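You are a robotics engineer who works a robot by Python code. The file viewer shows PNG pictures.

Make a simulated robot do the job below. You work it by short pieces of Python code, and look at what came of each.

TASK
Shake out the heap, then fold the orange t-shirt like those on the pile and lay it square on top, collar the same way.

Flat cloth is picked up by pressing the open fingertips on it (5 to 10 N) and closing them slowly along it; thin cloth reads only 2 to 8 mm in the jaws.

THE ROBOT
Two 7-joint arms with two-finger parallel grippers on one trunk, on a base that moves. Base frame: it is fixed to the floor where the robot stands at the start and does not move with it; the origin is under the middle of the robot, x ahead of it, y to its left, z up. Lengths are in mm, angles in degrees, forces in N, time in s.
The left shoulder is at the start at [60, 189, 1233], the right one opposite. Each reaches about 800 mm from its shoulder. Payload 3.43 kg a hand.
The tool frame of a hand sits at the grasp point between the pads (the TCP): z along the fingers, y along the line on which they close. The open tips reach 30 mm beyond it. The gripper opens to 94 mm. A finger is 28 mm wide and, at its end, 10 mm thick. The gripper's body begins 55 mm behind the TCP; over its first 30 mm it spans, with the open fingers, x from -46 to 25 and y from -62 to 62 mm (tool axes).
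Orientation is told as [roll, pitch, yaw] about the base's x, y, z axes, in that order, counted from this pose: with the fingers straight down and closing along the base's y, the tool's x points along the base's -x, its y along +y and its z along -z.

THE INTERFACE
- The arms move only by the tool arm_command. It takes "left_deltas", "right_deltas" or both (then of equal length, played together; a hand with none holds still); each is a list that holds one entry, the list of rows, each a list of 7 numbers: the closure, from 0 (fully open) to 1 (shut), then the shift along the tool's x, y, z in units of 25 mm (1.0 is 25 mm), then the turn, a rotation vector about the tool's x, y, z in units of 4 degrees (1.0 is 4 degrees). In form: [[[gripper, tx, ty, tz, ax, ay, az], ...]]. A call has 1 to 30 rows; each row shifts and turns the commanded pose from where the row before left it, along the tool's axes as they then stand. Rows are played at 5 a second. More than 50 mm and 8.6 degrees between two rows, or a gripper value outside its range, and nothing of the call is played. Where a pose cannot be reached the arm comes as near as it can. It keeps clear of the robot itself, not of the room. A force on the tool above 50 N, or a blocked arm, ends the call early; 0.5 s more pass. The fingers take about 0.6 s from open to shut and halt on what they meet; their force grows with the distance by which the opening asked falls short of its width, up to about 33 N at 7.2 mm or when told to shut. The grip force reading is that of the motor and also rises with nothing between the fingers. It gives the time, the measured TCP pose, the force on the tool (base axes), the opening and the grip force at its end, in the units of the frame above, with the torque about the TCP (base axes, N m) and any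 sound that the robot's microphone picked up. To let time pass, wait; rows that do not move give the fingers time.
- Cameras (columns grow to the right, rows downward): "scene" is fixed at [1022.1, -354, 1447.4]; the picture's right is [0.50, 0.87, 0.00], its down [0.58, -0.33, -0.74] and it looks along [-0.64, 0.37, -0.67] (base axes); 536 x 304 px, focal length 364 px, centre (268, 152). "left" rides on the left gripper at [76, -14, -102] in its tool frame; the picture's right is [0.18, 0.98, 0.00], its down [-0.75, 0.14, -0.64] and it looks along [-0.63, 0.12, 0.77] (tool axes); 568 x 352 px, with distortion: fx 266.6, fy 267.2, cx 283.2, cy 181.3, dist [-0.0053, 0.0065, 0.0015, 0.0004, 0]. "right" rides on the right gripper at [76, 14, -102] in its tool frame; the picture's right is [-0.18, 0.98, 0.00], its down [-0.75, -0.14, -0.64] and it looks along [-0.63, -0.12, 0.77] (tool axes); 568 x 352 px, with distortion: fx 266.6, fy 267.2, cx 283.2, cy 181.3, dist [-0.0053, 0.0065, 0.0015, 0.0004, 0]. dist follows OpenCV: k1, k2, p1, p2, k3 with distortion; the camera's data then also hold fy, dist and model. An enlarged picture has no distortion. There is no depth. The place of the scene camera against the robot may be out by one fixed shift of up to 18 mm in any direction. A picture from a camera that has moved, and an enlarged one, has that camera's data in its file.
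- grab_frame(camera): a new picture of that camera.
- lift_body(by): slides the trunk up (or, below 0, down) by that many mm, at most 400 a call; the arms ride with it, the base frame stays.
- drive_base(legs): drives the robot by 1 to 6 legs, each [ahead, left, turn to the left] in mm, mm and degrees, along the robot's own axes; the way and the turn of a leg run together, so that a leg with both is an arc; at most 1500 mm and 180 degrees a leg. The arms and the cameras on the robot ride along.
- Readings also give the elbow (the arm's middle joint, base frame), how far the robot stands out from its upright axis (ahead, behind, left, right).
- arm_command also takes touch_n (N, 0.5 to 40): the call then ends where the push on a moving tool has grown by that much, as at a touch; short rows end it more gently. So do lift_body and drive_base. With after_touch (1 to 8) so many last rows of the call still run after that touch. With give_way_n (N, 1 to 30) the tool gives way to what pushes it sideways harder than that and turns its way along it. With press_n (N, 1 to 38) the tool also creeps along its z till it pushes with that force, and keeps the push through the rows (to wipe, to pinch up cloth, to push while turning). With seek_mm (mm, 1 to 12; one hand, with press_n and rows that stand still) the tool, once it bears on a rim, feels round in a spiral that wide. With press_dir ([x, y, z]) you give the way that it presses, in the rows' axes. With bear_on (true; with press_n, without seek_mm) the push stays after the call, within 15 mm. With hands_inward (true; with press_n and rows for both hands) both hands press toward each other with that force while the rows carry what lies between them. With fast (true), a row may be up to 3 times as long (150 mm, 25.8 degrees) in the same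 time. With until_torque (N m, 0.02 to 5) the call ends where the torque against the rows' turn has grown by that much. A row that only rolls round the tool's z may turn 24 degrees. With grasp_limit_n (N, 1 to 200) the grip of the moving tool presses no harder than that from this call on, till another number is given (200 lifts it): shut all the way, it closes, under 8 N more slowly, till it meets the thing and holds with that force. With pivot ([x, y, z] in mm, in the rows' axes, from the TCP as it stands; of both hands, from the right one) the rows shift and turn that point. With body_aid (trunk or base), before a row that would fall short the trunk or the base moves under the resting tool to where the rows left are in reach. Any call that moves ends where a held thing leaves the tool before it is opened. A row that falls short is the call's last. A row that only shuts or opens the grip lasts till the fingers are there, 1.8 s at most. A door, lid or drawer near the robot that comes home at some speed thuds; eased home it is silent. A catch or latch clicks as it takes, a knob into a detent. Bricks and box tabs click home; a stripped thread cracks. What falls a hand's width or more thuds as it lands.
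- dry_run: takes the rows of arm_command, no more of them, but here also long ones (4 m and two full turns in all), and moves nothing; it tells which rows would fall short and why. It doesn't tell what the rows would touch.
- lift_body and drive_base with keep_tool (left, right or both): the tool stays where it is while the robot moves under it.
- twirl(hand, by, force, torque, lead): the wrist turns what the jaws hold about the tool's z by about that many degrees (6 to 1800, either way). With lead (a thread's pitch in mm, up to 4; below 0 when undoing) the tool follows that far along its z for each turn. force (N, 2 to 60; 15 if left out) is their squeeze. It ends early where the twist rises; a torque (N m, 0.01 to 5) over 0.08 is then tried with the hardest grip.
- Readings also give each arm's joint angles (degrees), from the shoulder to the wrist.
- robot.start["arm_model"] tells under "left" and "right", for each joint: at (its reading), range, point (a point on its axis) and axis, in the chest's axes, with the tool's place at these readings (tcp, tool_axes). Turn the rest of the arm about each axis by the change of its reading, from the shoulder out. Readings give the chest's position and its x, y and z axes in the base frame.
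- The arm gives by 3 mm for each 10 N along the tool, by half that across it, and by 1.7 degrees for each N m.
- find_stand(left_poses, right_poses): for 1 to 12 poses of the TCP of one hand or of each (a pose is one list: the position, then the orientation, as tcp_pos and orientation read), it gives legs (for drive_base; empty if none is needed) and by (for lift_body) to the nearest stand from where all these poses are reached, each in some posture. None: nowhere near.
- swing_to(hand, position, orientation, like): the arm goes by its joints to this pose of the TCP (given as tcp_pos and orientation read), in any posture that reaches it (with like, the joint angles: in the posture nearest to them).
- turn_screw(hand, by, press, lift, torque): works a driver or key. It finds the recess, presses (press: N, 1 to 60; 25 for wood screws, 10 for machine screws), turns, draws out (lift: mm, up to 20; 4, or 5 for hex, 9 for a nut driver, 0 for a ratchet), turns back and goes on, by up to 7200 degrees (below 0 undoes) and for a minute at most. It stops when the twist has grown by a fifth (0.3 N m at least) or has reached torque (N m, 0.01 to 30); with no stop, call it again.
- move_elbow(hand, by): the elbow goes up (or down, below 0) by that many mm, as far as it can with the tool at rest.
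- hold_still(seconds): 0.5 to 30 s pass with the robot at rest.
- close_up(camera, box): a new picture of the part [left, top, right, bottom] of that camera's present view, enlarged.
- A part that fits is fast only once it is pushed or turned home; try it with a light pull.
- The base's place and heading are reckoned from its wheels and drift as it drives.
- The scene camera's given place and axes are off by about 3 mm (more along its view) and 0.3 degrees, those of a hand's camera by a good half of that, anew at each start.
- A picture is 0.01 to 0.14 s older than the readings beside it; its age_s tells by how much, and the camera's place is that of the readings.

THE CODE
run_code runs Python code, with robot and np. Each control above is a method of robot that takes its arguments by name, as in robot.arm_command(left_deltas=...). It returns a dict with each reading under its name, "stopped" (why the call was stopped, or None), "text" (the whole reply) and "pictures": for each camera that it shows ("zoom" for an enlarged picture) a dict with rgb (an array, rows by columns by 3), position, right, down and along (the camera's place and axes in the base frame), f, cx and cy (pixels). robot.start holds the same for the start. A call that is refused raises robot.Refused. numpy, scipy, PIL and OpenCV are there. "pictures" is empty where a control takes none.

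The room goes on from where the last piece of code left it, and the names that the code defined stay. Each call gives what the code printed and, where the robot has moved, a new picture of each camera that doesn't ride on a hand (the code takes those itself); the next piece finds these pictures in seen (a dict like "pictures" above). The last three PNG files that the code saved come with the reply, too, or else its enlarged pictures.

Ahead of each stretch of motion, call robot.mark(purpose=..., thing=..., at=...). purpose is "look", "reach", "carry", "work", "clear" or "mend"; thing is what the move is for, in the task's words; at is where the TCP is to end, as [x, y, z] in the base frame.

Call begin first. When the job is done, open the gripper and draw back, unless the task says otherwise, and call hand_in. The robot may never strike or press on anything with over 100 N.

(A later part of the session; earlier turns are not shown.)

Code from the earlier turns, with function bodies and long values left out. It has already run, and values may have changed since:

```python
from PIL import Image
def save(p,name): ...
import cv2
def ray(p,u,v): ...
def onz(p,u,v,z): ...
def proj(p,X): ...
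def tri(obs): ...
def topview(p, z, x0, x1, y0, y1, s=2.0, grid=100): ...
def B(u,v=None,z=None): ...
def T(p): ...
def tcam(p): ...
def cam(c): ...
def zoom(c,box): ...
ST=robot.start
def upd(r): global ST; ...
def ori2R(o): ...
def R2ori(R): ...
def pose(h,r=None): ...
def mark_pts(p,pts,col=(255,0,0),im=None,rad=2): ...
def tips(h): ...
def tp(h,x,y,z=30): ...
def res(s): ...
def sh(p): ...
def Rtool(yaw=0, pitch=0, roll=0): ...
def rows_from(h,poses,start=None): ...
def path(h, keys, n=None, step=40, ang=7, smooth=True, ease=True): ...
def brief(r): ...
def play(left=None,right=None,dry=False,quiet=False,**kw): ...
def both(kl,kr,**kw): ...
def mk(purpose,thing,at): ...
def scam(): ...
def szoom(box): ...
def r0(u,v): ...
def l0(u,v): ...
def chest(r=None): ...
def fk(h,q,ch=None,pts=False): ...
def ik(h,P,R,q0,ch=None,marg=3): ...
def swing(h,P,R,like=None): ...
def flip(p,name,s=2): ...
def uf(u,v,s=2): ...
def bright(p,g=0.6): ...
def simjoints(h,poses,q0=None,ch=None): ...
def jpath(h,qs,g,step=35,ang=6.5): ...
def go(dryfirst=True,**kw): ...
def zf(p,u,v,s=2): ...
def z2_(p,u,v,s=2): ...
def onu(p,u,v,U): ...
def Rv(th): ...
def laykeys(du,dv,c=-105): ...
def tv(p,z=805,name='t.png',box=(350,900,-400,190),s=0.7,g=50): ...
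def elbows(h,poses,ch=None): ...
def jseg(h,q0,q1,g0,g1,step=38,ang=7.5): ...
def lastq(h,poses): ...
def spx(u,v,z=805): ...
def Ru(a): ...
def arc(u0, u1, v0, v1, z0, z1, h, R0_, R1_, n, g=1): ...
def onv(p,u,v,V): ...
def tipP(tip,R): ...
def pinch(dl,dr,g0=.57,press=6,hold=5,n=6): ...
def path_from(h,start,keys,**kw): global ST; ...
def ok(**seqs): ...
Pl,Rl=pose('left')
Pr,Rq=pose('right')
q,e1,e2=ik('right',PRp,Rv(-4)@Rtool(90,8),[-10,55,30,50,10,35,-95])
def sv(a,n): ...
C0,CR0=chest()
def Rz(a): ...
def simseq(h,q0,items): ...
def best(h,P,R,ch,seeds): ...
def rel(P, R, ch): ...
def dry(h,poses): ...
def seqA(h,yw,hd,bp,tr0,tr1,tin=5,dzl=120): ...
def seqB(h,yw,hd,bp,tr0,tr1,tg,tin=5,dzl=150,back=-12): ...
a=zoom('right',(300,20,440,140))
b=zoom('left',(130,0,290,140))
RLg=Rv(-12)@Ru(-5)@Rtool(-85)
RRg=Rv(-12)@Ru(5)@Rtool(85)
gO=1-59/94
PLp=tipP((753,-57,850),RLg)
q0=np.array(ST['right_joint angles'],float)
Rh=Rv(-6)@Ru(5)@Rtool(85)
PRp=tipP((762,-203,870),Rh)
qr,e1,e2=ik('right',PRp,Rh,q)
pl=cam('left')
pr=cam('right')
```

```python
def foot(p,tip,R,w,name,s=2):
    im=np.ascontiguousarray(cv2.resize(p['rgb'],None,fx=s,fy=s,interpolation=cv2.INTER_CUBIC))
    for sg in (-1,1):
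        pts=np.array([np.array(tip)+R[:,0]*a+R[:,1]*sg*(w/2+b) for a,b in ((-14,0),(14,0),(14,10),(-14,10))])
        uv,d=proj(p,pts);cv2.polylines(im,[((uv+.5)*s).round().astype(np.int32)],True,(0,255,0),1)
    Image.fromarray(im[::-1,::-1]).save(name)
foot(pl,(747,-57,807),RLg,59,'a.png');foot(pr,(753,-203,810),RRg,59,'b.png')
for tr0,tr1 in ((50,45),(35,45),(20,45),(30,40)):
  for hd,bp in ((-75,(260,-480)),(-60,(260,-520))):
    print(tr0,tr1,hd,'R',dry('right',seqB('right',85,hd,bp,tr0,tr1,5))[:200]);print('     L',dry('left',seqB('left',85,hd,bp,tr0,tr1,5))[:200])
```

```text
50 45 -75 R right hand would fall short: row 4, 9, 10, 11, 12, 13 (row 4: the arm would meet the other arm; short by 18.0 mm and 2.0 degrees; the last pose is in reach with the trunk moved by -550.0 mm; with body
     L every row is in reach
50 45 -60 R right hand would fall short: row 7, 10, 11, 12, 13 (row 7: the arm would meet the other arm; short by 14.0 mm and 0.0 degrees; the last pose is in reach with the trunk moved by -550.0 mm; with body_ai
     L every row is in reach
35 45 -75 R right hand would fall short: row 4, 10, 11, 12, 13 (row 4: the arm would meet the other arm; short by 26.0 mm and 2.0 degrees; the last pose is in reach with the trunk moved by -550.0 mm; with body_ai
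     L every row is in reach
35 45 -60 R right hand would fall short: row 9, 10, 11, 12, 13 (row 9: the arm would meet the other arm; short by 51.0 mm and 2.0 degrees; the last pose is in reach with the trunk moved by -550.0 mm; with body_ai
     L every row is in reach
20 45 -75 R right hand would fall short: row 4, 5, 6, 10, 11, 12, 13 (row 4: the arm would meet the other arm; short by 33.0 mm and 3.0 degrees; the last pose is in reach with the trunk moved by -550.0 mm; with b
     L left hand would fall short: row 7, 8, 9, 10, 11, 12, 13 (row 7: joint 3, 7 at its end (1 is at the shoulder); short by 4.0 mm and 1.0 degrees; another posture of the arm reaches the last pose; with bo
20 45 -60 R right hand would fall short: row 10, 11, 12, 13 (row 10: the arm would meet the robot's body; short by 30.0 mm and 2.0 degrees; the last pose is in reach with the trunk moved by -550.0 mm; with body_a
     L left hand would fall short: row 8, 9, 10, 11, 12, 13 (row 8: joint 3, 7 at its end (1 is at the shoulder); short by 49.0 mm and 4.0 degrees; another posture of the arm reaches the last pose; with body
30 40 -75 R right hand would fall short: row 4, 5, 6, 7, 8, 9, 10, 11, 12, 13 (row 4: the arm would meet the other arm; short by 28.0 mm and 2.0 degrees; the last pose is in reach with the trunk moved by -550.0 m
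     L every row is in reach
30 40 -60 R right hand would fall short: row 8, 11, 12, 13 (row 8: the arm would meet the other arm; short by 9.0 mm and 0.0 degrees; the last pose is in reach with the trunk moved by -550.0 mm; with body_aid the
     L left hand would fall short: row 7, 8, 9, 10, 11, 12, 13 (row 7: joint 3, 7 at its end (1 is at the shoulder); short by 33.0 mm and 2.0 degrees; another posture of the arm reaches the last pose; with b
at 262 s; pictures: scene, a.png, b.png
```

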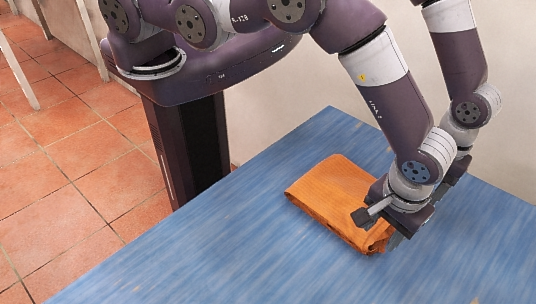

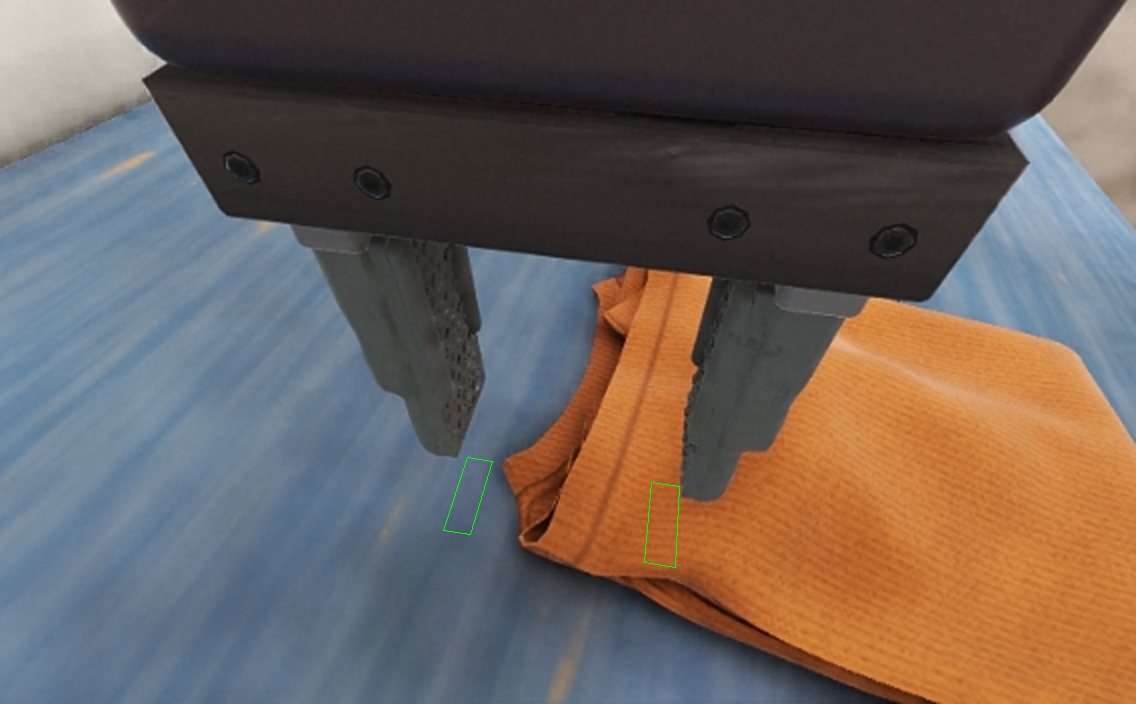

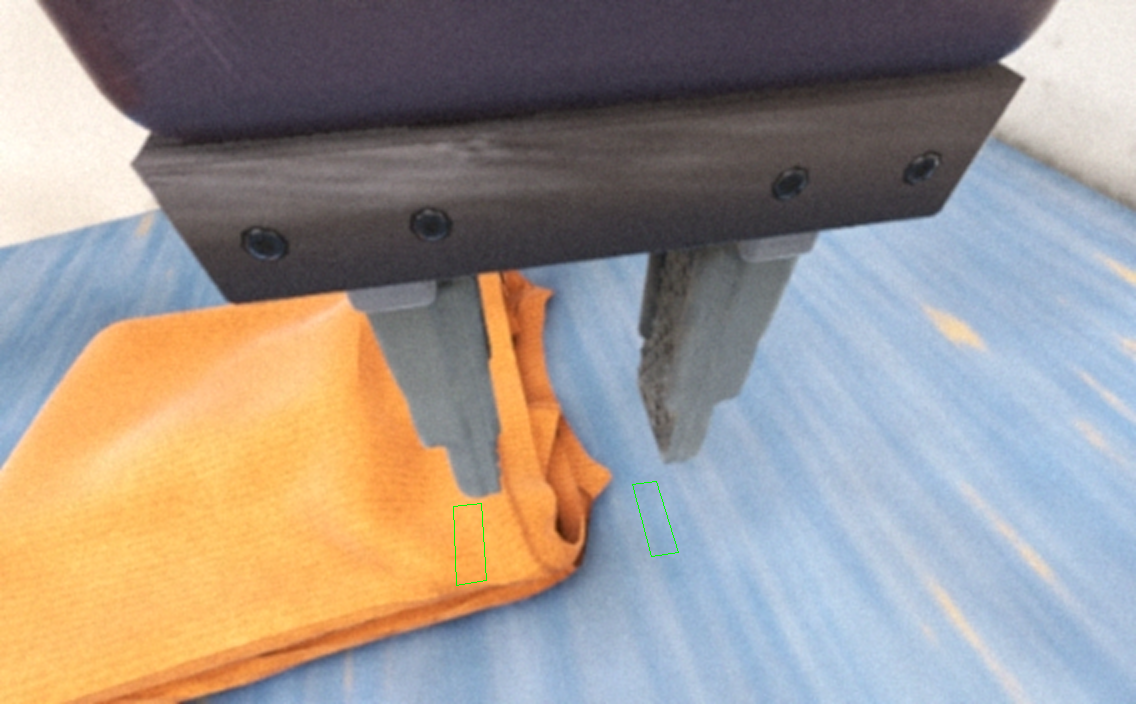

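```python
def dry2(L,Rr):
    return robot.dry_run(left_deltas=[rows_from('left',L)],right_deltas=[rows_from('right',Rr)])['text']
for tr0,tr1 in ((50,45),(38,40)):
  for hd,bp in ((-75,(260,-480)),(-75,(260,-400)),(-60,(260,-520)),(-60,(230,-450)),(-45,(200,-520)),(-90,(260,-400))):
    t=dry2(seqB('left',85,hd,bp,tr0,tr1,5),seqB('right',85,hd,bp,tr0,tr1,5))
    print(tr0,tr1,hd,bp,' || '.join(x[:130] for x in t.split('\n')))
```

```text
50 45 -75 (260, -480) right hand would fall short: row 10, 11, 12, 13 (row 10: the arm would meet the robot's body; short by 31.0 mm and 1.0 degrees; th
50 45 -75 (260, -400) right hand would fall short: row 11, 12, 13 (row 11: the arm would meet the robot's body; short by 17.0 mm and 0.0 degrees; the la
50 45 -60 (260, -520) right hand would fall short: row 10, 11, 12, 13 (row 10: the arm would meet the robot's body; short by 19.0 mm and 0.0 degrees; th
50 45 -60 (230, -450) right hand would fall short: row 11, 12, 13 (row 11: the arm would meet the robot's body; short by 8.0 mm and 0.0 degrees; the las
50 45 -45 (200, -520) right hand would fall short: row 11, 12, 13 (row 11: the arm would meet the robot's body; short by 9.0 mm and 0.0 degrees; the las
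50 45 -90 (260, -400) right hand would fall short: row 10, 11, 12, 13 (row 10: the arm would meet the robot's body; short by 12.0 mm and 0.0 degrees; th
38 40 -75 (260, -480) right hand would fall short: row 11, 12, 13 (row 11: the arm would meet the robot's body; short by 52.0 mm and 0.0 degrees; the la
38 40 -75 (260, -400) right hand would fall short: row 12, 13 (row 12: the arm would meet the robot's body; short by 18.0 mm and 0.0 degrees; the last p
38 40 -60 (260, -520) right hand would fall short: row 11, 12, 13 (row 11: the arm would meet the robot's body; short by 41.0 mm and 0.0 degrees; the la
38 40 -60 (230, -450) right hand would fall short: row 12, 13 (row 12: the arm would meet the robot's body; short by 8.0 mm and 0.0 degrees; the last po
38 40 -45 (200, -520) right hand would fall short: row 12, 13 (row 12: the arm would meet the robot's body; short by 8.0 mm and 0.0 degrees; the last po
38 40 -90 (260, -400) right hand would fall short: row 11, 12, 13 (row 11: the arm would meet the robot's body; short by 38.0 mm and 0.0 degrees; the la
at 262 s; pictures: scene
```

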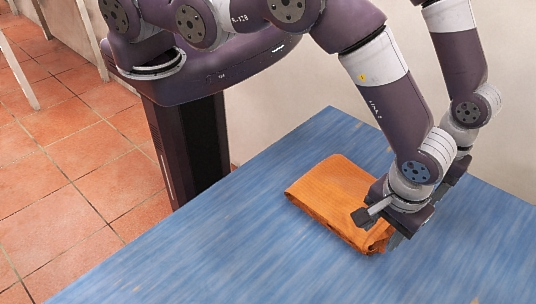

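```python
for tr0,tr1 in ((50,45),(40,40)):
  for hd,bp in ((-60,(180,-400)),(-60,(150,-450)),(-60,(220,-360)),(-45,(150,-480)),(-45,(180,-420)),(-45,(120,-550)),(-30,(120,-560)),(-30,(150,-480)),(-75,(220,-350))):
    t=dry2(seqB('left',85,hd,bp,tr0,tr1,5),seqB('right',85,hd,bp,tr0,tr1,5))
    print(tr0,tr1,hd,bp,' || '.join(x[:130] for x in t.split('\n')))
```

```text
50 45 -60 (180, -400) right hand would fall short: row 12 (row 12: the arm would meet the robot's body; short by 19.0 mm and 0.0 degrees; another postur
50 45 -60 (150, -450) right hand would fall short: row 11, 12, 13 (row 11: the arm would meet the robot's body; short by 28.0 mm and 0.0 degrees; the la
50 45 -60 (220, -360) every row is in reach
50 45 -45 (150, -480) right hand would fall short: row 12 (row 12: the arm would meet the robot's body; short by 19.0 mm and 0.0 degrees; another postur
50 45 -45 (180, -420) every row is in reach
50 45 -45 (120, -550) right hand would fall short: row 11, 12, 13 (row 11: the arm would meet the robot's body; short by 37.0 mm and 1.0 degrees; the la
50 45 -30 (120, -560) right hand would fall short: row 12 (row 12: the arm would meet the robot's body; short by 8.0 mm and 0.0 degrees; another posture
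50 45 -30 (150, -480) every row is in reach
50 45 -75 (220, -350) right hand would fall short: row 12, 13 (row 12: the arm would meet the robot's body; short by 47.0 mm and 0.0 degrees; the last p
40 40 -60 (180, -400) every row is in reach
40 40 -60 (150, -450) right hand would fall short: row 11, 12, 13 (row 11: the arm would meet the robot's body; short by 6.0 mm and 0.0 degrees; the las
40 40 -60 (220, -360) every row is in reach
40 40 -45 (150, -480) every row is in reach
40 40 -45 (180, -420) every row is in reach
40 40 -45 (120, -550) right hand would fall short: row 11, 12, 13 (row 11: the arm would meet the robot's body; short by 16.0 mm and 0.0 degrees; the la
40 40 -30 (120, -560) every row is in reach
40 40 -30 (150, -480) left hand would fall short: row 5 (row 5: the arm is stretched; short by 20.0 mm and 0.0 degrees; another posture of the arm reach
40 40 -75 (220, -350) right hand would fall short: row 12 (row 12: the arm would meet the robot's body; short by 15.0 mm and 0.0 degrees; another postur
at 262 s; pictures: scene
```

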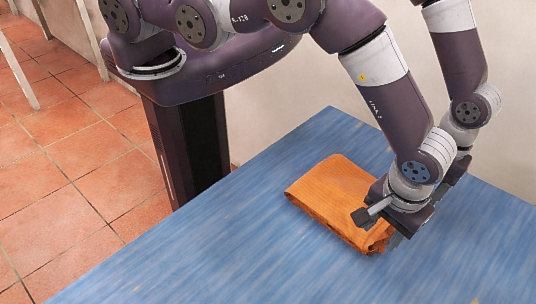

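```python
tl=np.array([747,-58,807.]);tr=np.array([753,-200,811.])
kl=[(tipP(tl-11*RLg[:,2],RLg),RLg,gO)];kr=[(tipP(tr-11*RRg[:,2],RRg),RRg,gO)]
sq=both(kl,kr,step=15)
r=go(**sq)
tq0={h:T(ST[h+'_ft_torque']) for h in ('left','right')};f0={h:T(ST[h+'_ft_force']) for h in ('left','right')}
Pl,Rl=pose('left');Pr,Rq=pose('right')
r=play(left=[(Pl,Rl,gO)]*8,right=[(Pr,Rq,gO)]*8,press_n=7,bear_on=True)
for h in ('left','right'):
    P,R=pose(h);print(h,'tip',(P+30*R[:,2]).round(1),'dF',(T(ST[h+'_ft_force'])-f0[h]).round(1),'dT',(T(ST[h+'_ft_torque'])-tq0[h]).round(3))
pl=cam('left');pr=cam('right');flip(pl,'a.png');flip(pr,'b.png')
```

```text
t 263.2 stop None
 left P [755.8 -54.1 846.2] z-axis [-0.21 -0.09 -0.97] y-axis [ 0.97  0.08 -0.22] F [-0.3  0.5 -0.3] w 58.9 gf 0.1 J [-10, 86, -13, 67, 9, 52, -82]
 right P [ 761.1 -204.3  850.4] z-axis [-0.2   0.08 -0.98] y-axis [-0.97  0.09  0.21] F [-0.   0.3  0. ] w 57.3 gf 0.1 J [-11, 93, -25, 70, 9, 53, -79]
 chest [ 226. -140. 1210.] ["left joints allow a turn about the tool's z of: [90.0, -250.0]", "right joints allow a turn about the tool's z of: [250.0, -90.0]", 'stops so far: 2']
Traceback (most recent call last):
  File "code129", line 6, in <module>
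    tq0={h:T(ST[h+'_ft_torque']) for h in ('left','right')};f0={h:T(ST[h+'_ft_force']) for h in ('left','right')}
             ~~^^^^^^^^^^^^^^^^
KeyError: 'left_ft_torque'
at 263 s; pictures: scene
```

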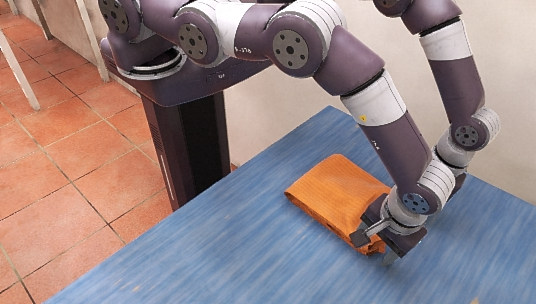

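```python
print([k for k in ST.keys()]);print(ST['text'])
pl=cam('left');pr=cam('right');flip(pl,'a.png');flip(pr,'b.png')
```

```text
['stopped', 'text', 't', 'left_tcp_pos', 'left_orientation', 'left_ft_force', 'left_torque', 'left_grip_width', 'left_grip_force', 'left_joint angles', 'left_elbow', 'right_tcp_pos', 'right_orientation', 'right_ft_force', 'right_torque', 'right_grip_width', 'right_grip_force', 'right_joint angles', 'right_elbow', "left joints allow a turn about the tool's z of", "right joints allow a turn about the tool's z of", 'trunk travel left (down, up)', 'robot x, y, heading', 'stands out', 'chest position', 'chest axes', 'stops so far', 'pictures']
t: 263.2
left_tcp_pos: [740.3, 161.5, 846.2]
left_orientation: [-12.6, -3.9, -67.8]
left_ft_force: [-0.4, 0.4, -0.3]
left_torque: [-0.05, -0.06, 0.02]
left_grip_width: 58.9
left_grip_force: 0.1
left_joint angles: [-9.7, 86.3, -13.0, 66.6, 8.9, 51.5, -81.5]
left_elbow: [574.0, 166.1, 1232.0]
right_tcp_pos: [787.8, 18.9, 850.4]
right_orientation: [12.2, -3.7, 100.4]
right_ft_force: [-0.1, 0.3, 0.0]
right_torque: [-0.05, -0.03, 0.0]
right_grip_width: 57.3
right_grip_force: 0.1
right_joint angles: [-11.4, 93.3, -25.4, 69.6, 8.9, 53.2, -78.7]
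right_elbow: [646.1, -85.1, 1229.1]
left joints allow a turn about the tool's z of: [90.0, -250.0]
right joints allow a turn about the tool's z of: [250.0, -90.0]
trunk travel left (down, up): [-790.0, 200.0]
robot x, y, heading: [251.2, -71.2, 16.8]
stands out: [620.0, 260.0, 260.0, 270.0]
chest position: [256.6, -70.6, 1209.6]
chest axes: [[0.9577, 0.2879, -0.0029], [-0.2879, 0.9577, -0.0001], [0.0027, 0.0009, 1.0]]
stops so far: 2
at 263 s; pictures: a.png, b.png
```

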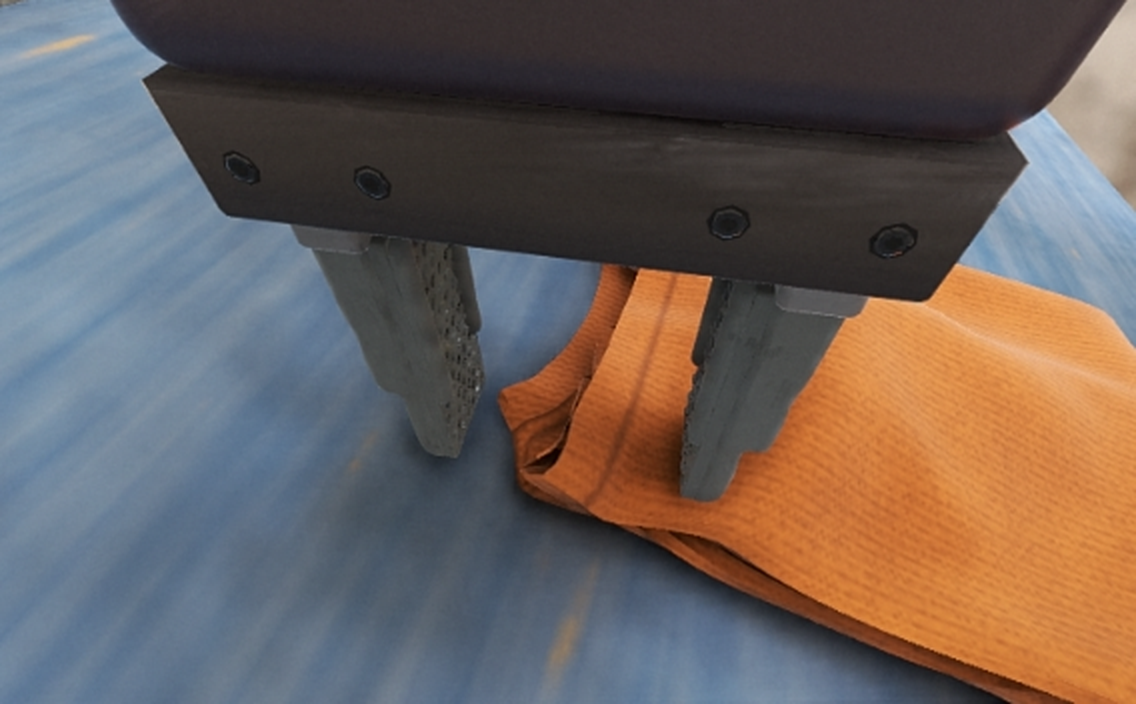

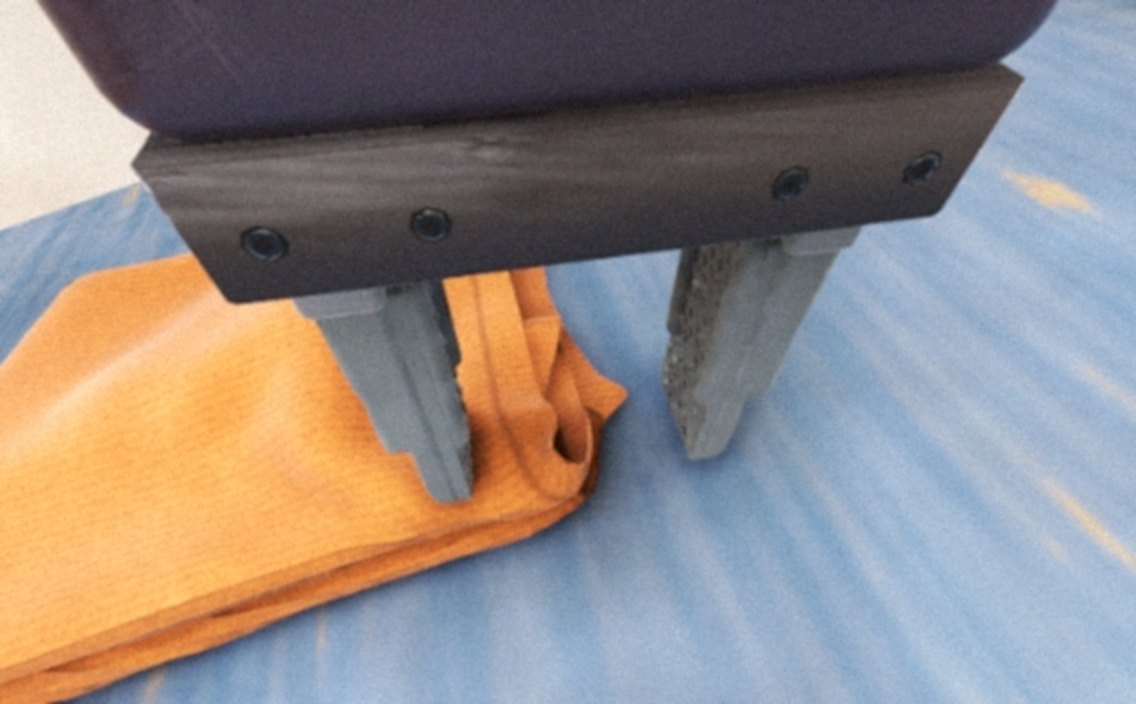

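```python
tq0={h:T(ST[h+'_torque']) for h in ('left','right')};f0={h:T(ST[h+'_ft_force']) for h in ('left','right')}
Pl,Rl=pose('left');Pr,Rq=pose('right')
r=play(left=[(Pl,Rl,gO)]*8,right=[(Pr,Rq,gO)]*8,press_n=7,bear_on=True)
def rep():
  for h in ('left','right'):
    P,R=pose(h);print(h,'tip',(P+30*R[:,2]).round(1),'dF',(T(ST[h+'_ft_force'])-f0[h]).round(1),'dT',(T(ST[h+'_torque'])-tq0[h]).round(3))
rep()
pl=cam('left');pr=cam('right');flip(pl,'a.png');flip(pr,'b.png')
```

```text
t 265.0 stop None
 left P [753.2 -55.2 835.8] z-axis [-0.2  -0.08 -0.98] y-axis [ 0.97  0.09 -0.21] F [-0.9  2.2  7.9] w 58.5 gf 0.0 J [-10, 88, -12, 66, 9, 50, -81]
 right P [ 757.4 -203.3  840.6] z-axis [-0.2   0.09 -0.98] y-axis [-0.97  0.09  0.21] F [-4.8 -0.9  8.3] w 59.3 gf 0.0 J [-12, 95, -25, 68, 9, 52, -79]
 chest [ 223. -140. 1209.] ["left joints allow a turn about the tool's z of: [90.0, -250.0]", "right joints allow a turn about the tool's z of: [250.0, -90.0]", 'stops so far: 2']
left tip [747.2 -57.7 806.5] dF [-0.7  1.7  8.2] dT [ 0.224 -0.16   0.05 ]
right tip [ 751.4 -200.7  811.3] dF [-4.8 -1.2  8.3] dT [-0.099  0.019 -0.1  ]
at 265 s; pictures: scene, a.png, b.png
```

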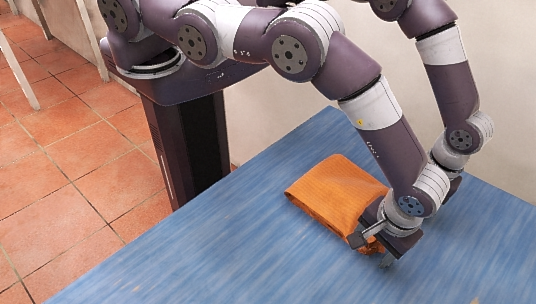

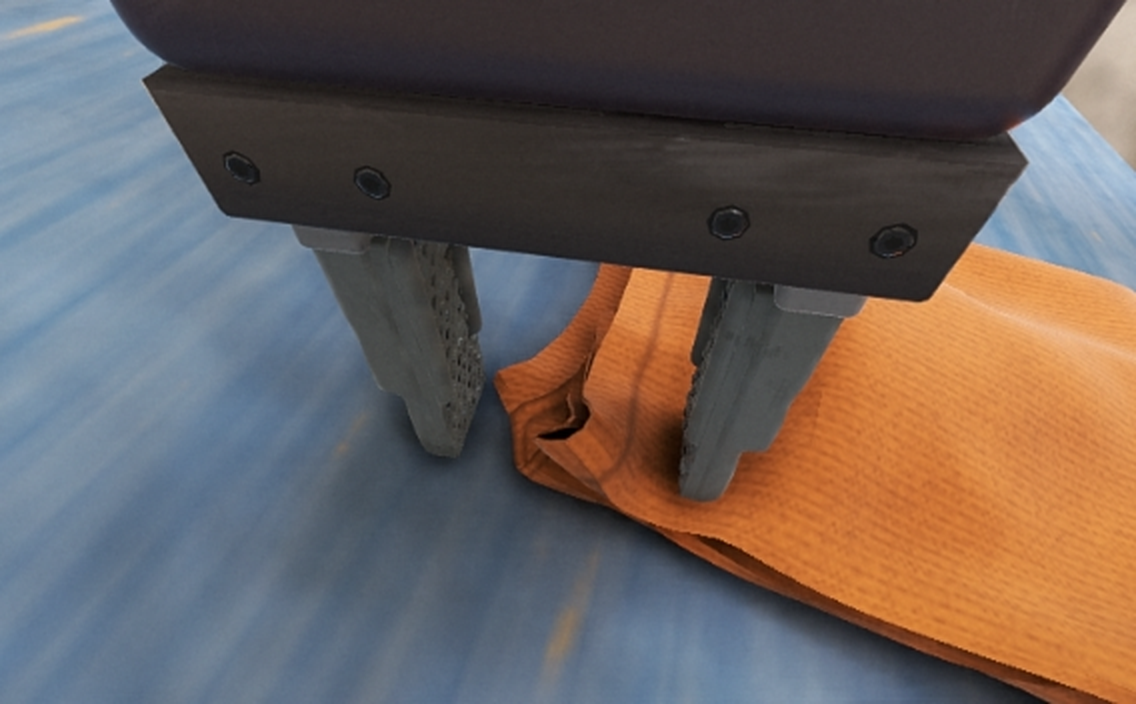

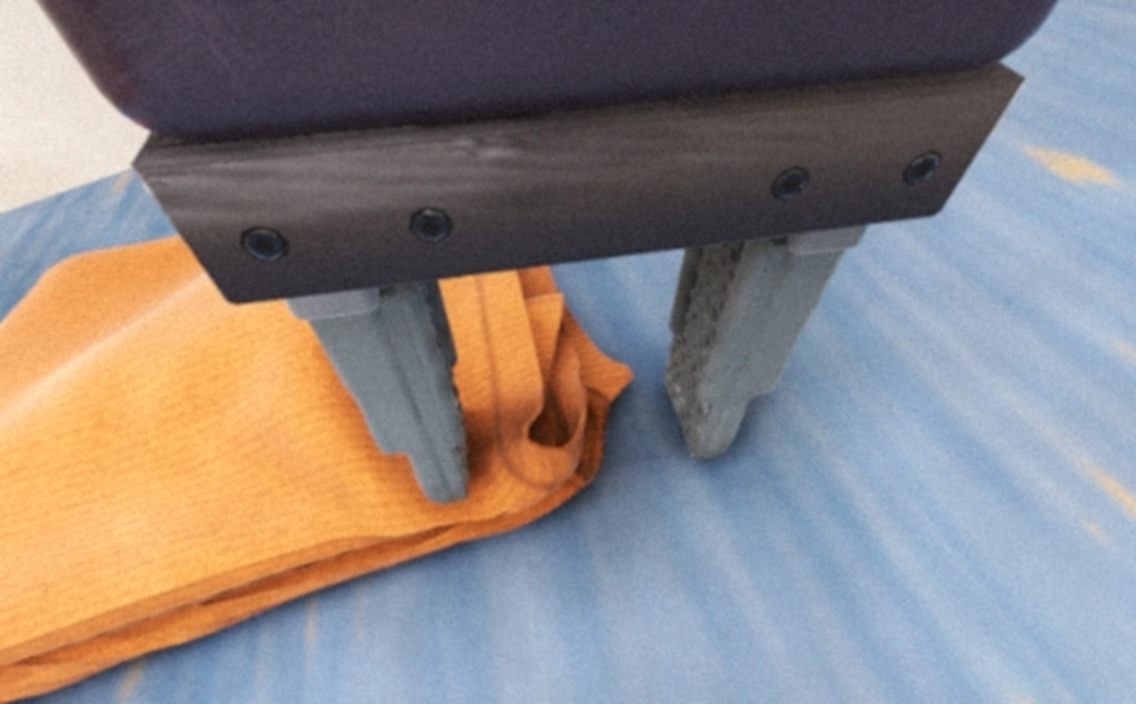

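```python
mk('work','orange t-shirt, pinch the collar corners',(732,-57,833))
def scoop(h,w0,w1,n,down=1.0):
    P,R=pose(h);e=R[:,1]*np.sign(R[0,1]);eh=np.array([e[0],e[1],0.])
    out=[]
    for t in np.linspace(0,1,n+1)[1:]:
        D=(w0-w1)*t
        out.append((P-eh*D/2+np.array([0,0,e[2]*D/2*down]),R,1-(w0-D)/94))
    return out
r=play(left=scoop('left',59,29,6),right=scoop('right',59,29,6),press_n=7,bear_on=True)
rep()
pl=cam('left');pr=cam('right');flip(pl,'a.png');flip(pr,'b.png')
```

```text
t 266.7 stop None
 left P [740.3 -56.3 832.9] z-axis [-0.2  -0.09 -0.98] y-axis [ 0.97  0.09 -0.21] F [4.3 1.9 6.3] w 28.9 gf 2.0 J [-10, 84, -11, 71, 10, 46, -82]
 right P [ 745.7 -202.3  837. ] z-axis [-0.2   0.09 -0.98] y-axis [-0.97  0.09  0.21] F [ 4.1 -0.7  5.5] w 28.5 gf 1.0 J [-12, 92, -24, 74, 10, 48, -79]
 chest [ 226. -140. 1209.] ["left joints allow a turn about the tool's z of: [90.0, -250.0]", "right joints allow a turn about the tool's z of: [250.0, -90.0]", 'stops so far: 2']
left tip [734.4 -59.1 803.6] dF [4.6 1.4 6.6] dT [ 0.105 -0.104 -0.03 ]
right tip [ 739.7 -199.5  807.7] dF [ 4.1 -1.   5.5] dT [-0.05 -0.1   0.02]
at 267 s; pictures: scene, a.png, b.png
```

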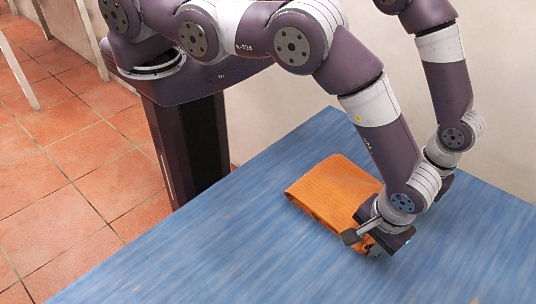

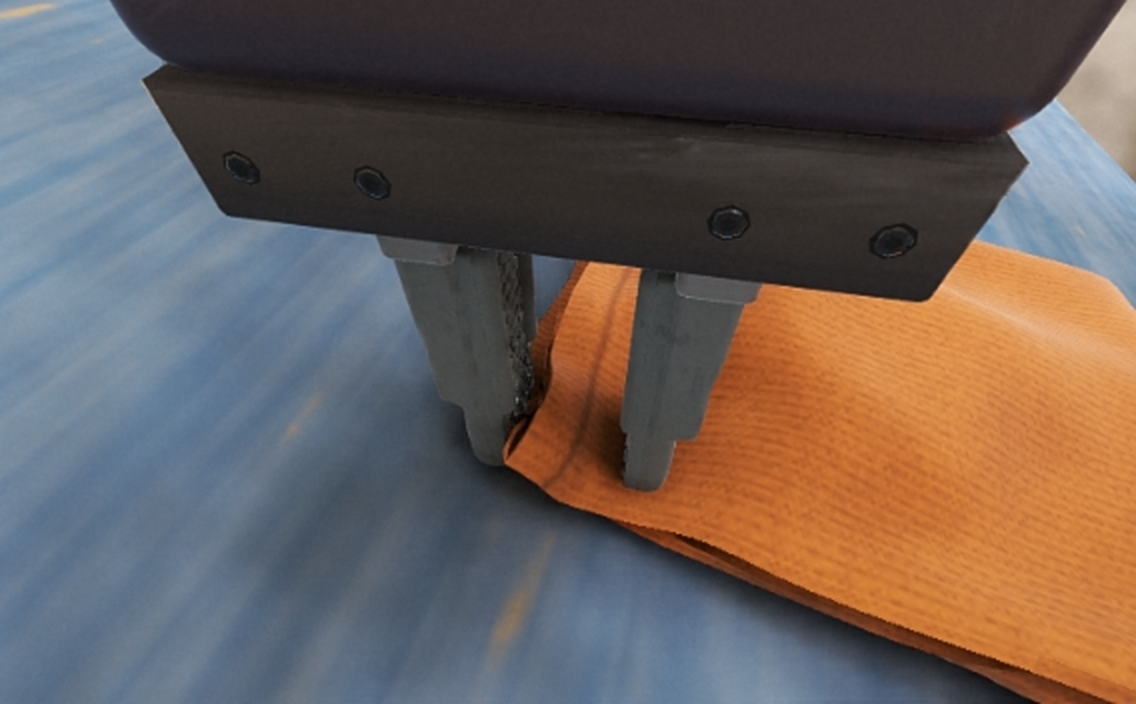

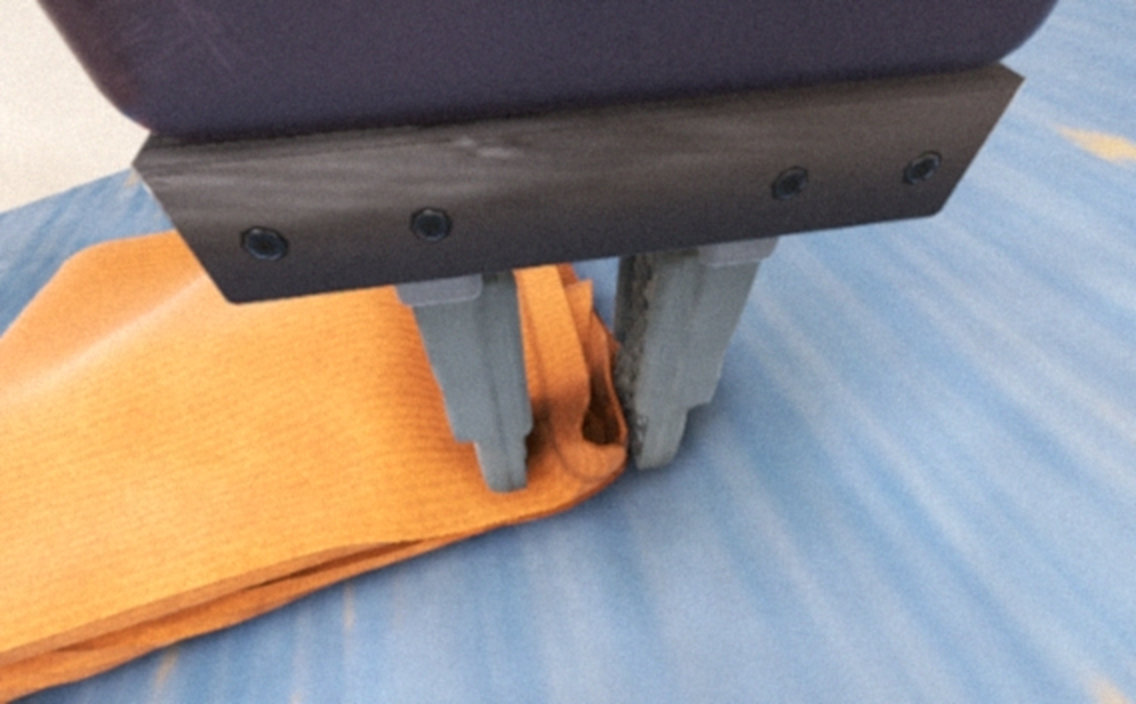

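```python
def fin(h):
    s=scoop(h,29,9,4,down=0.7);P,R,g=s[-1];return s+[(P,R,1.0),(P,R,1.0),(P,R,1.0)]
r=play(left=fin('left'),right=fin('right'),press_n=7)
rep()
pl=zoom('left',(190,60,400,230));pr=zoom('right',(170,60,380,230));flip(pl,'a.png');flip(pr,'b.png')
```

```text
t 268.8 stop None
 left P [730.2 -57.7 834.5] z-axis [-0.2  -0.09 -0.97] y-axis [ 0.97  0.09 -0.21] F [1.5 0.2 6.9] w 7.0 gf 22.8 J [-11, 83, -10, 74, 10, 44, -82]
 right P [ 735.3 -202.   839.4] z-axis [-0.21  0.09 -0.97] y-axis [-0.97  0.09  0.21] F [1.3 0.5 7.5] w 6.6 gf 18.6 J [-12, 90, -23, 78, 11, 46, -80]
 chest [ 225. -140. 1210.] ["left joints allow a turn about the tool's z of: [90.0, -250.0]", "right joints allow a turn about the tool's z of: [250.0, -90.0]", 'stops so far: 2']
left tip [724.1 -60.3 805.3] dF [ 1.8 -0.3  7.2] dT [-0.03  0.04 -0.03]
right tip [ 729.1 -199.2  810.2] dF [1.3 0.1 7.5] dT [-0.014  0.025  0.   ]
at 269 s; pictures: scene, a.png, b.png
```

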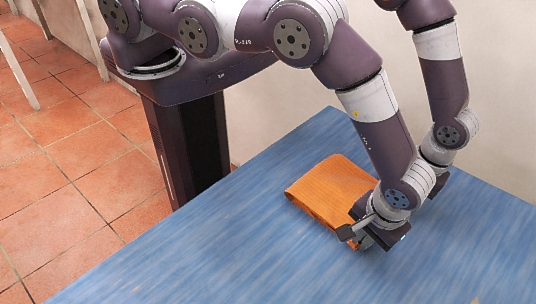

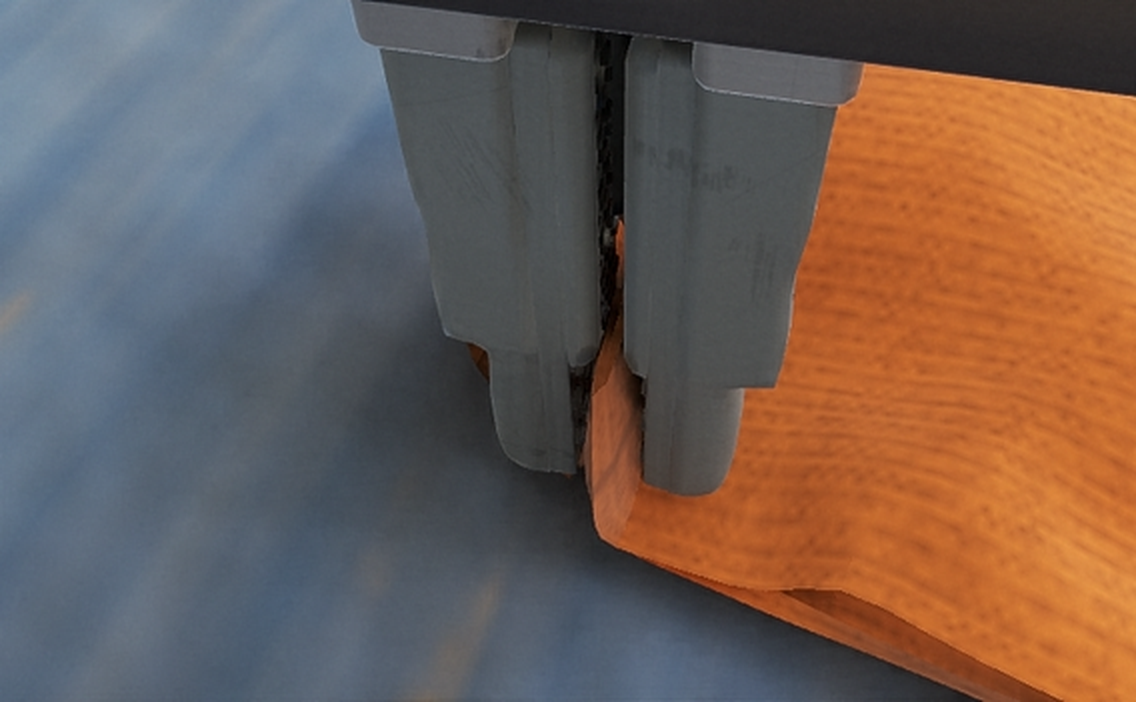

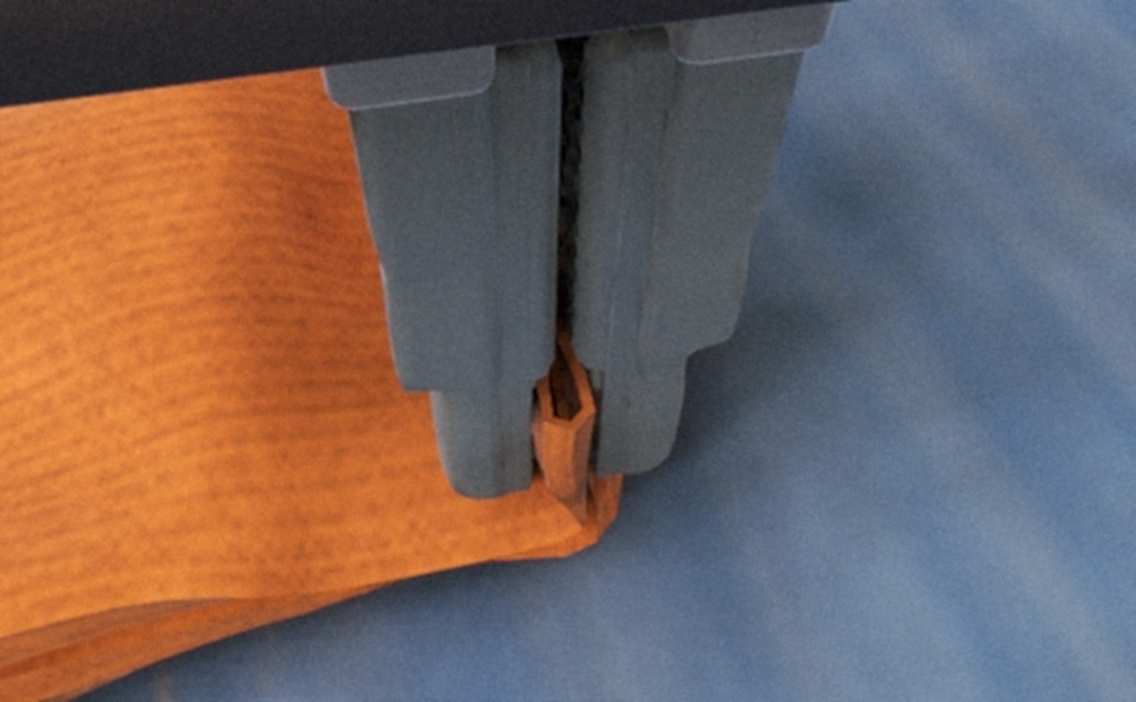

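```python
mk('carry','orange t-shirt, folded',(690,-57,1150))
Pl,Rl=pose('left');Pr,Rq=pose('right')
d=np.array([-3,0,35.])
r=go(**both([(Pl+d,Rv(4)@Rl,1)],[(Pr+d,Rv(4)@Rq,1)],step=10))
pl=zoom('left',(150,20,440,230));pr=zoom('right',(130,20,420,230));flip(pl,'a.png');flip(pr,'b.png')
ps=szoom((290,170,420,280));Image.fromarray(ps['rgb']).resize((ps['rgb'].shape[1]*2,ps['rgb'].shape[0]*2),Image.LANCZOS).save('c.png')
```

```text
t 270.2 stop None
 left P [725.8 -56.9 866.5] z-axis [-0.14 -0.09 -0.99] y-axis [ 0.98  0.09 -0.15] F [-0.3 -0.  -0.7] w 6.6 gf 21.4 J [-11, 74, -9, 84, 11, 38, -83]
 right P [ 730.8 -200.8  872.3] z-axis [-0.14  0.09 -0.99] y-axis [-0.99  0.09  0.15] F [-0.3  0.3 -0.2] w 5.1 gf 32.5 J [-13, 82, -23, 89, 10, 40, -80]
 chest [ 225. -140. 1209.] ["left joints allow a turn about the tool's z of: [90.0, -250.0]", "right joints allow a turn about the tool's z of: [250.0, -90.0]", 'stops so far: 2']
at 270 s; pictures: scene, a.png, b.png, c.png
```

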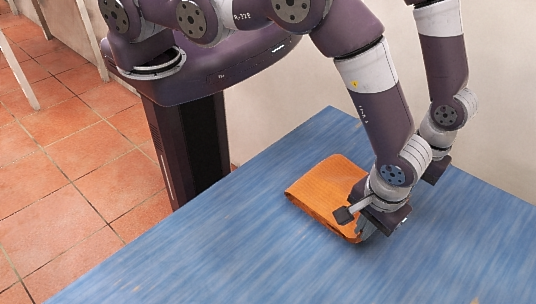

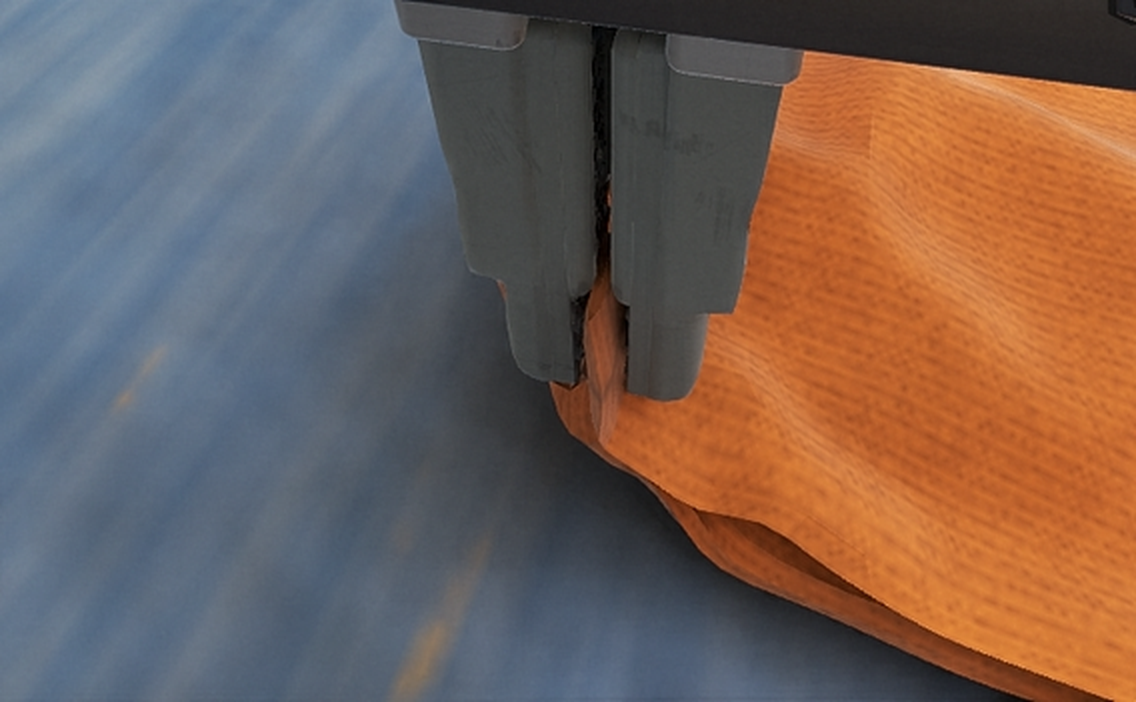

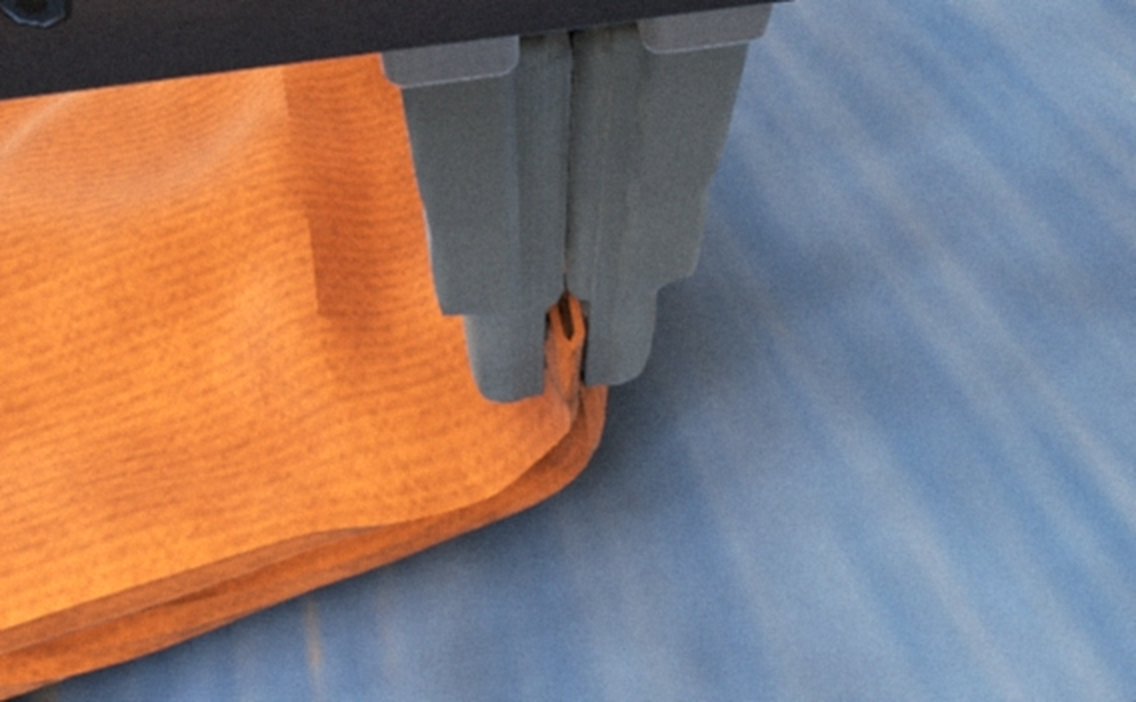

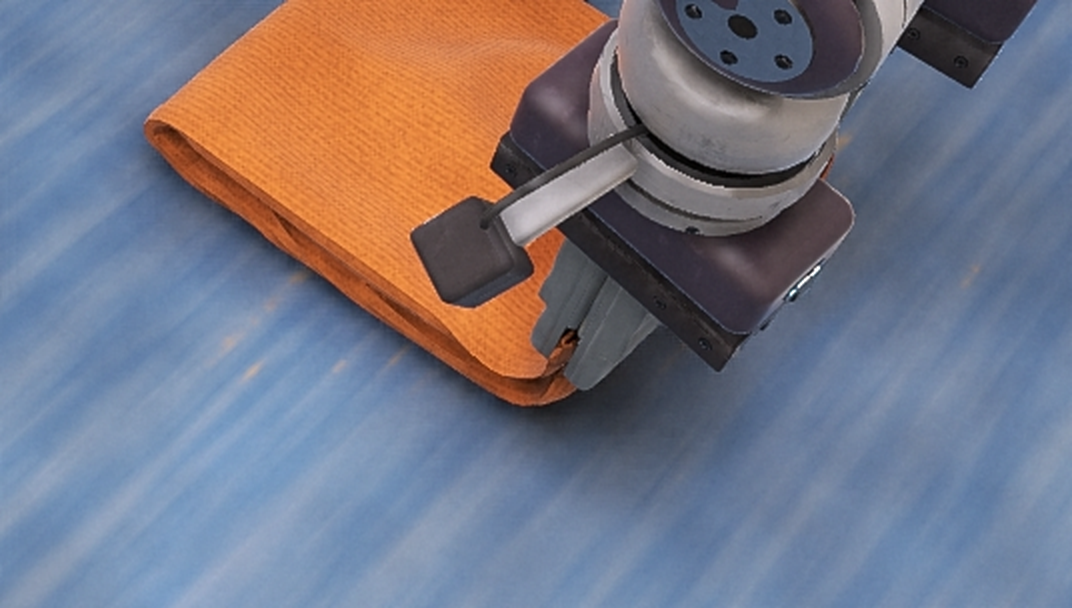

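```python
def Rplane(psi,th): return Rz(psi)@Rv(th)@Rz(-psi)
def tipof(h):
    P,R=pose(h);return P+30*R[:,2]
TL,TR=tipof('left'),tipof('right');print(TL,TR)
RbL=Ru(-5)@Rtool(-85);RbR=Ru(5)@Rtool(85)
def stageA(h,th,psi=None):
    t0=TL if h=='left' else TR;Rb=RbL if h=='left' else RbR;R00=Rtool(-85) if h=='left' else Rtool(85)
    def Rr(x): return Rv(x)@Rb if psi is None else Rz(-psi*(1-np.cos(np.radians(x))))@Rplane(psi,x)@R00
    return [(tipP(t0+[-12,0,45],Rr(14)),Rr(14),1),(tipP(t0+[-22,0,80],Rr((14+th)/2)),Rr((14+th)/2),1),(tipP(t0+[-30,0,105],Rr(th)),Rr(th),1)]
def later(h,ch,tr,uc=562,vo=-955,ve=-755):
    s=1 if h=='left' else -1;Rb=RbL if h=='left' else RbR;out=[]
    for a,uu,vv in ((-65,545,-800),(-85,558,-890),(-90,uc,vo)):
        R=Rz(a)@Rv(tr)@Rb;out.append((*rel(tipP(np.array([uu,vv,1110])+Rz(a)@[0,s*71,0],R),R,ch),1))
    for t in np.linspace(0,1,6):
        out.append((*rel(tipP((uc+s*71,vo+(ve-vo)*t,1070-190*t),R),R,ch),1))
    out.append((*rel(tipP((uc+s*71,-700,885),R),R,ch),.6));out.append((*rel(tipP((uc+s*71,-690,950),R),R,ch),.6))
    return out
for hd,bp in ((-45,(180,-420)),(-45,(200,-400)),(-55,(200,-400)),(-35,(160,-480))):
  ch=(np.array([bp[0],bp[1],1379.]),Rz(hd)@CR0)
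  for th in (40,48):
    for ps_ in (None,17.5):
        t=dry2(stageA('left',th,-14.5)+later('left',ch,th),stageA('right',th,ps_)+later('right',ch,th))
        print(hd,bp,th,ps_,' || '.join(x[:130] for x in t.split('\n')))
```

```text
[721.46583862 -59.64146463 836.93258349] [ 726.70035922 -198.20320536  842.70153141]
-45 (180, -420) 40 None every row is in reach
-45 (180, -420) 40 17.5 every row is in reach
-45 (180, -420) 48 None every row is in reach
-45 (180, -420) 48 17.5 every row is in reach
-45 (200, -400) 40 None every row is in reach
-45 (200, -400) 40 17.5 every row is in reach
-45 (200, -400) 48 None every row is in reach
-45 (200, -400) 48 17.5 every row is in reach
-55 (200, -400) 40 None every row is in reach
-55 (200, -400) 40 17.5 every row is in reach
-55 (200, -400) 48 None every row is in reach
-55 (200, -400) 48 17.5 every row is in reach
-35 (160, -480) 40 None every row is in reach
-35 (160, -480) 40 17.5 every row is in reach
-35 (160, -480) 48 None every row is in reach
-35 (160, -480) 48 17.5 every row is in reach
at 270 s; pictures: scene
```

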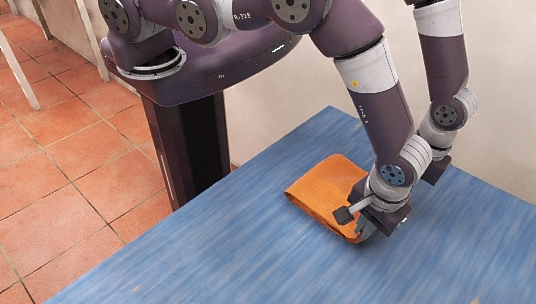

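```python
sq=both(stageA('left',45,-14.5),stageA('right',45),step=14,ang=4.5)
print(len(sq['left']))
r=go(**sq)
pl=cam('left');pr=cam('right');flip(pl,'a.png');flip(pr,'b.png')
ps=szoom((260,130,440,280));Image.fromarray(ps['rgb']).resize((ps['rgb'].shape[1]*2,ps['rgb'].shape[0]*2),Image.LANCZOS).save('c.png')
```

```text
13
t 275.0 stop None
 left P [670.  -55.5 963.1] z-axis [ 0.7  -0.12 -0.71] y-axis [0.71 0.21 0.67] F [ 0.3 -2.1  0.5] w 6.6 gf 20.9 J [-18, 33, 33, 119, 8, -50, -70]
 right P [ 675.7 -202.   968.6] z-axis [ 0.7   0.09 -0.71] y-axis [-0.71  0.09 -0.7 ] F [ 0.2  0.2 -0.5] w 4.7 gf 32.9 J [-23, 56, -9, 141, 14, -53, -77]
 chest [ 225. -140. 1215.] ["left joints allow a turn about the tool's z of: [100.0, -240.0]", "right joints allow a turn about the tool's z of: [250.0, -90.0]", 'stops so far: 2']
at 275 s; pictures: scene, a.png, b.png, c.png
```

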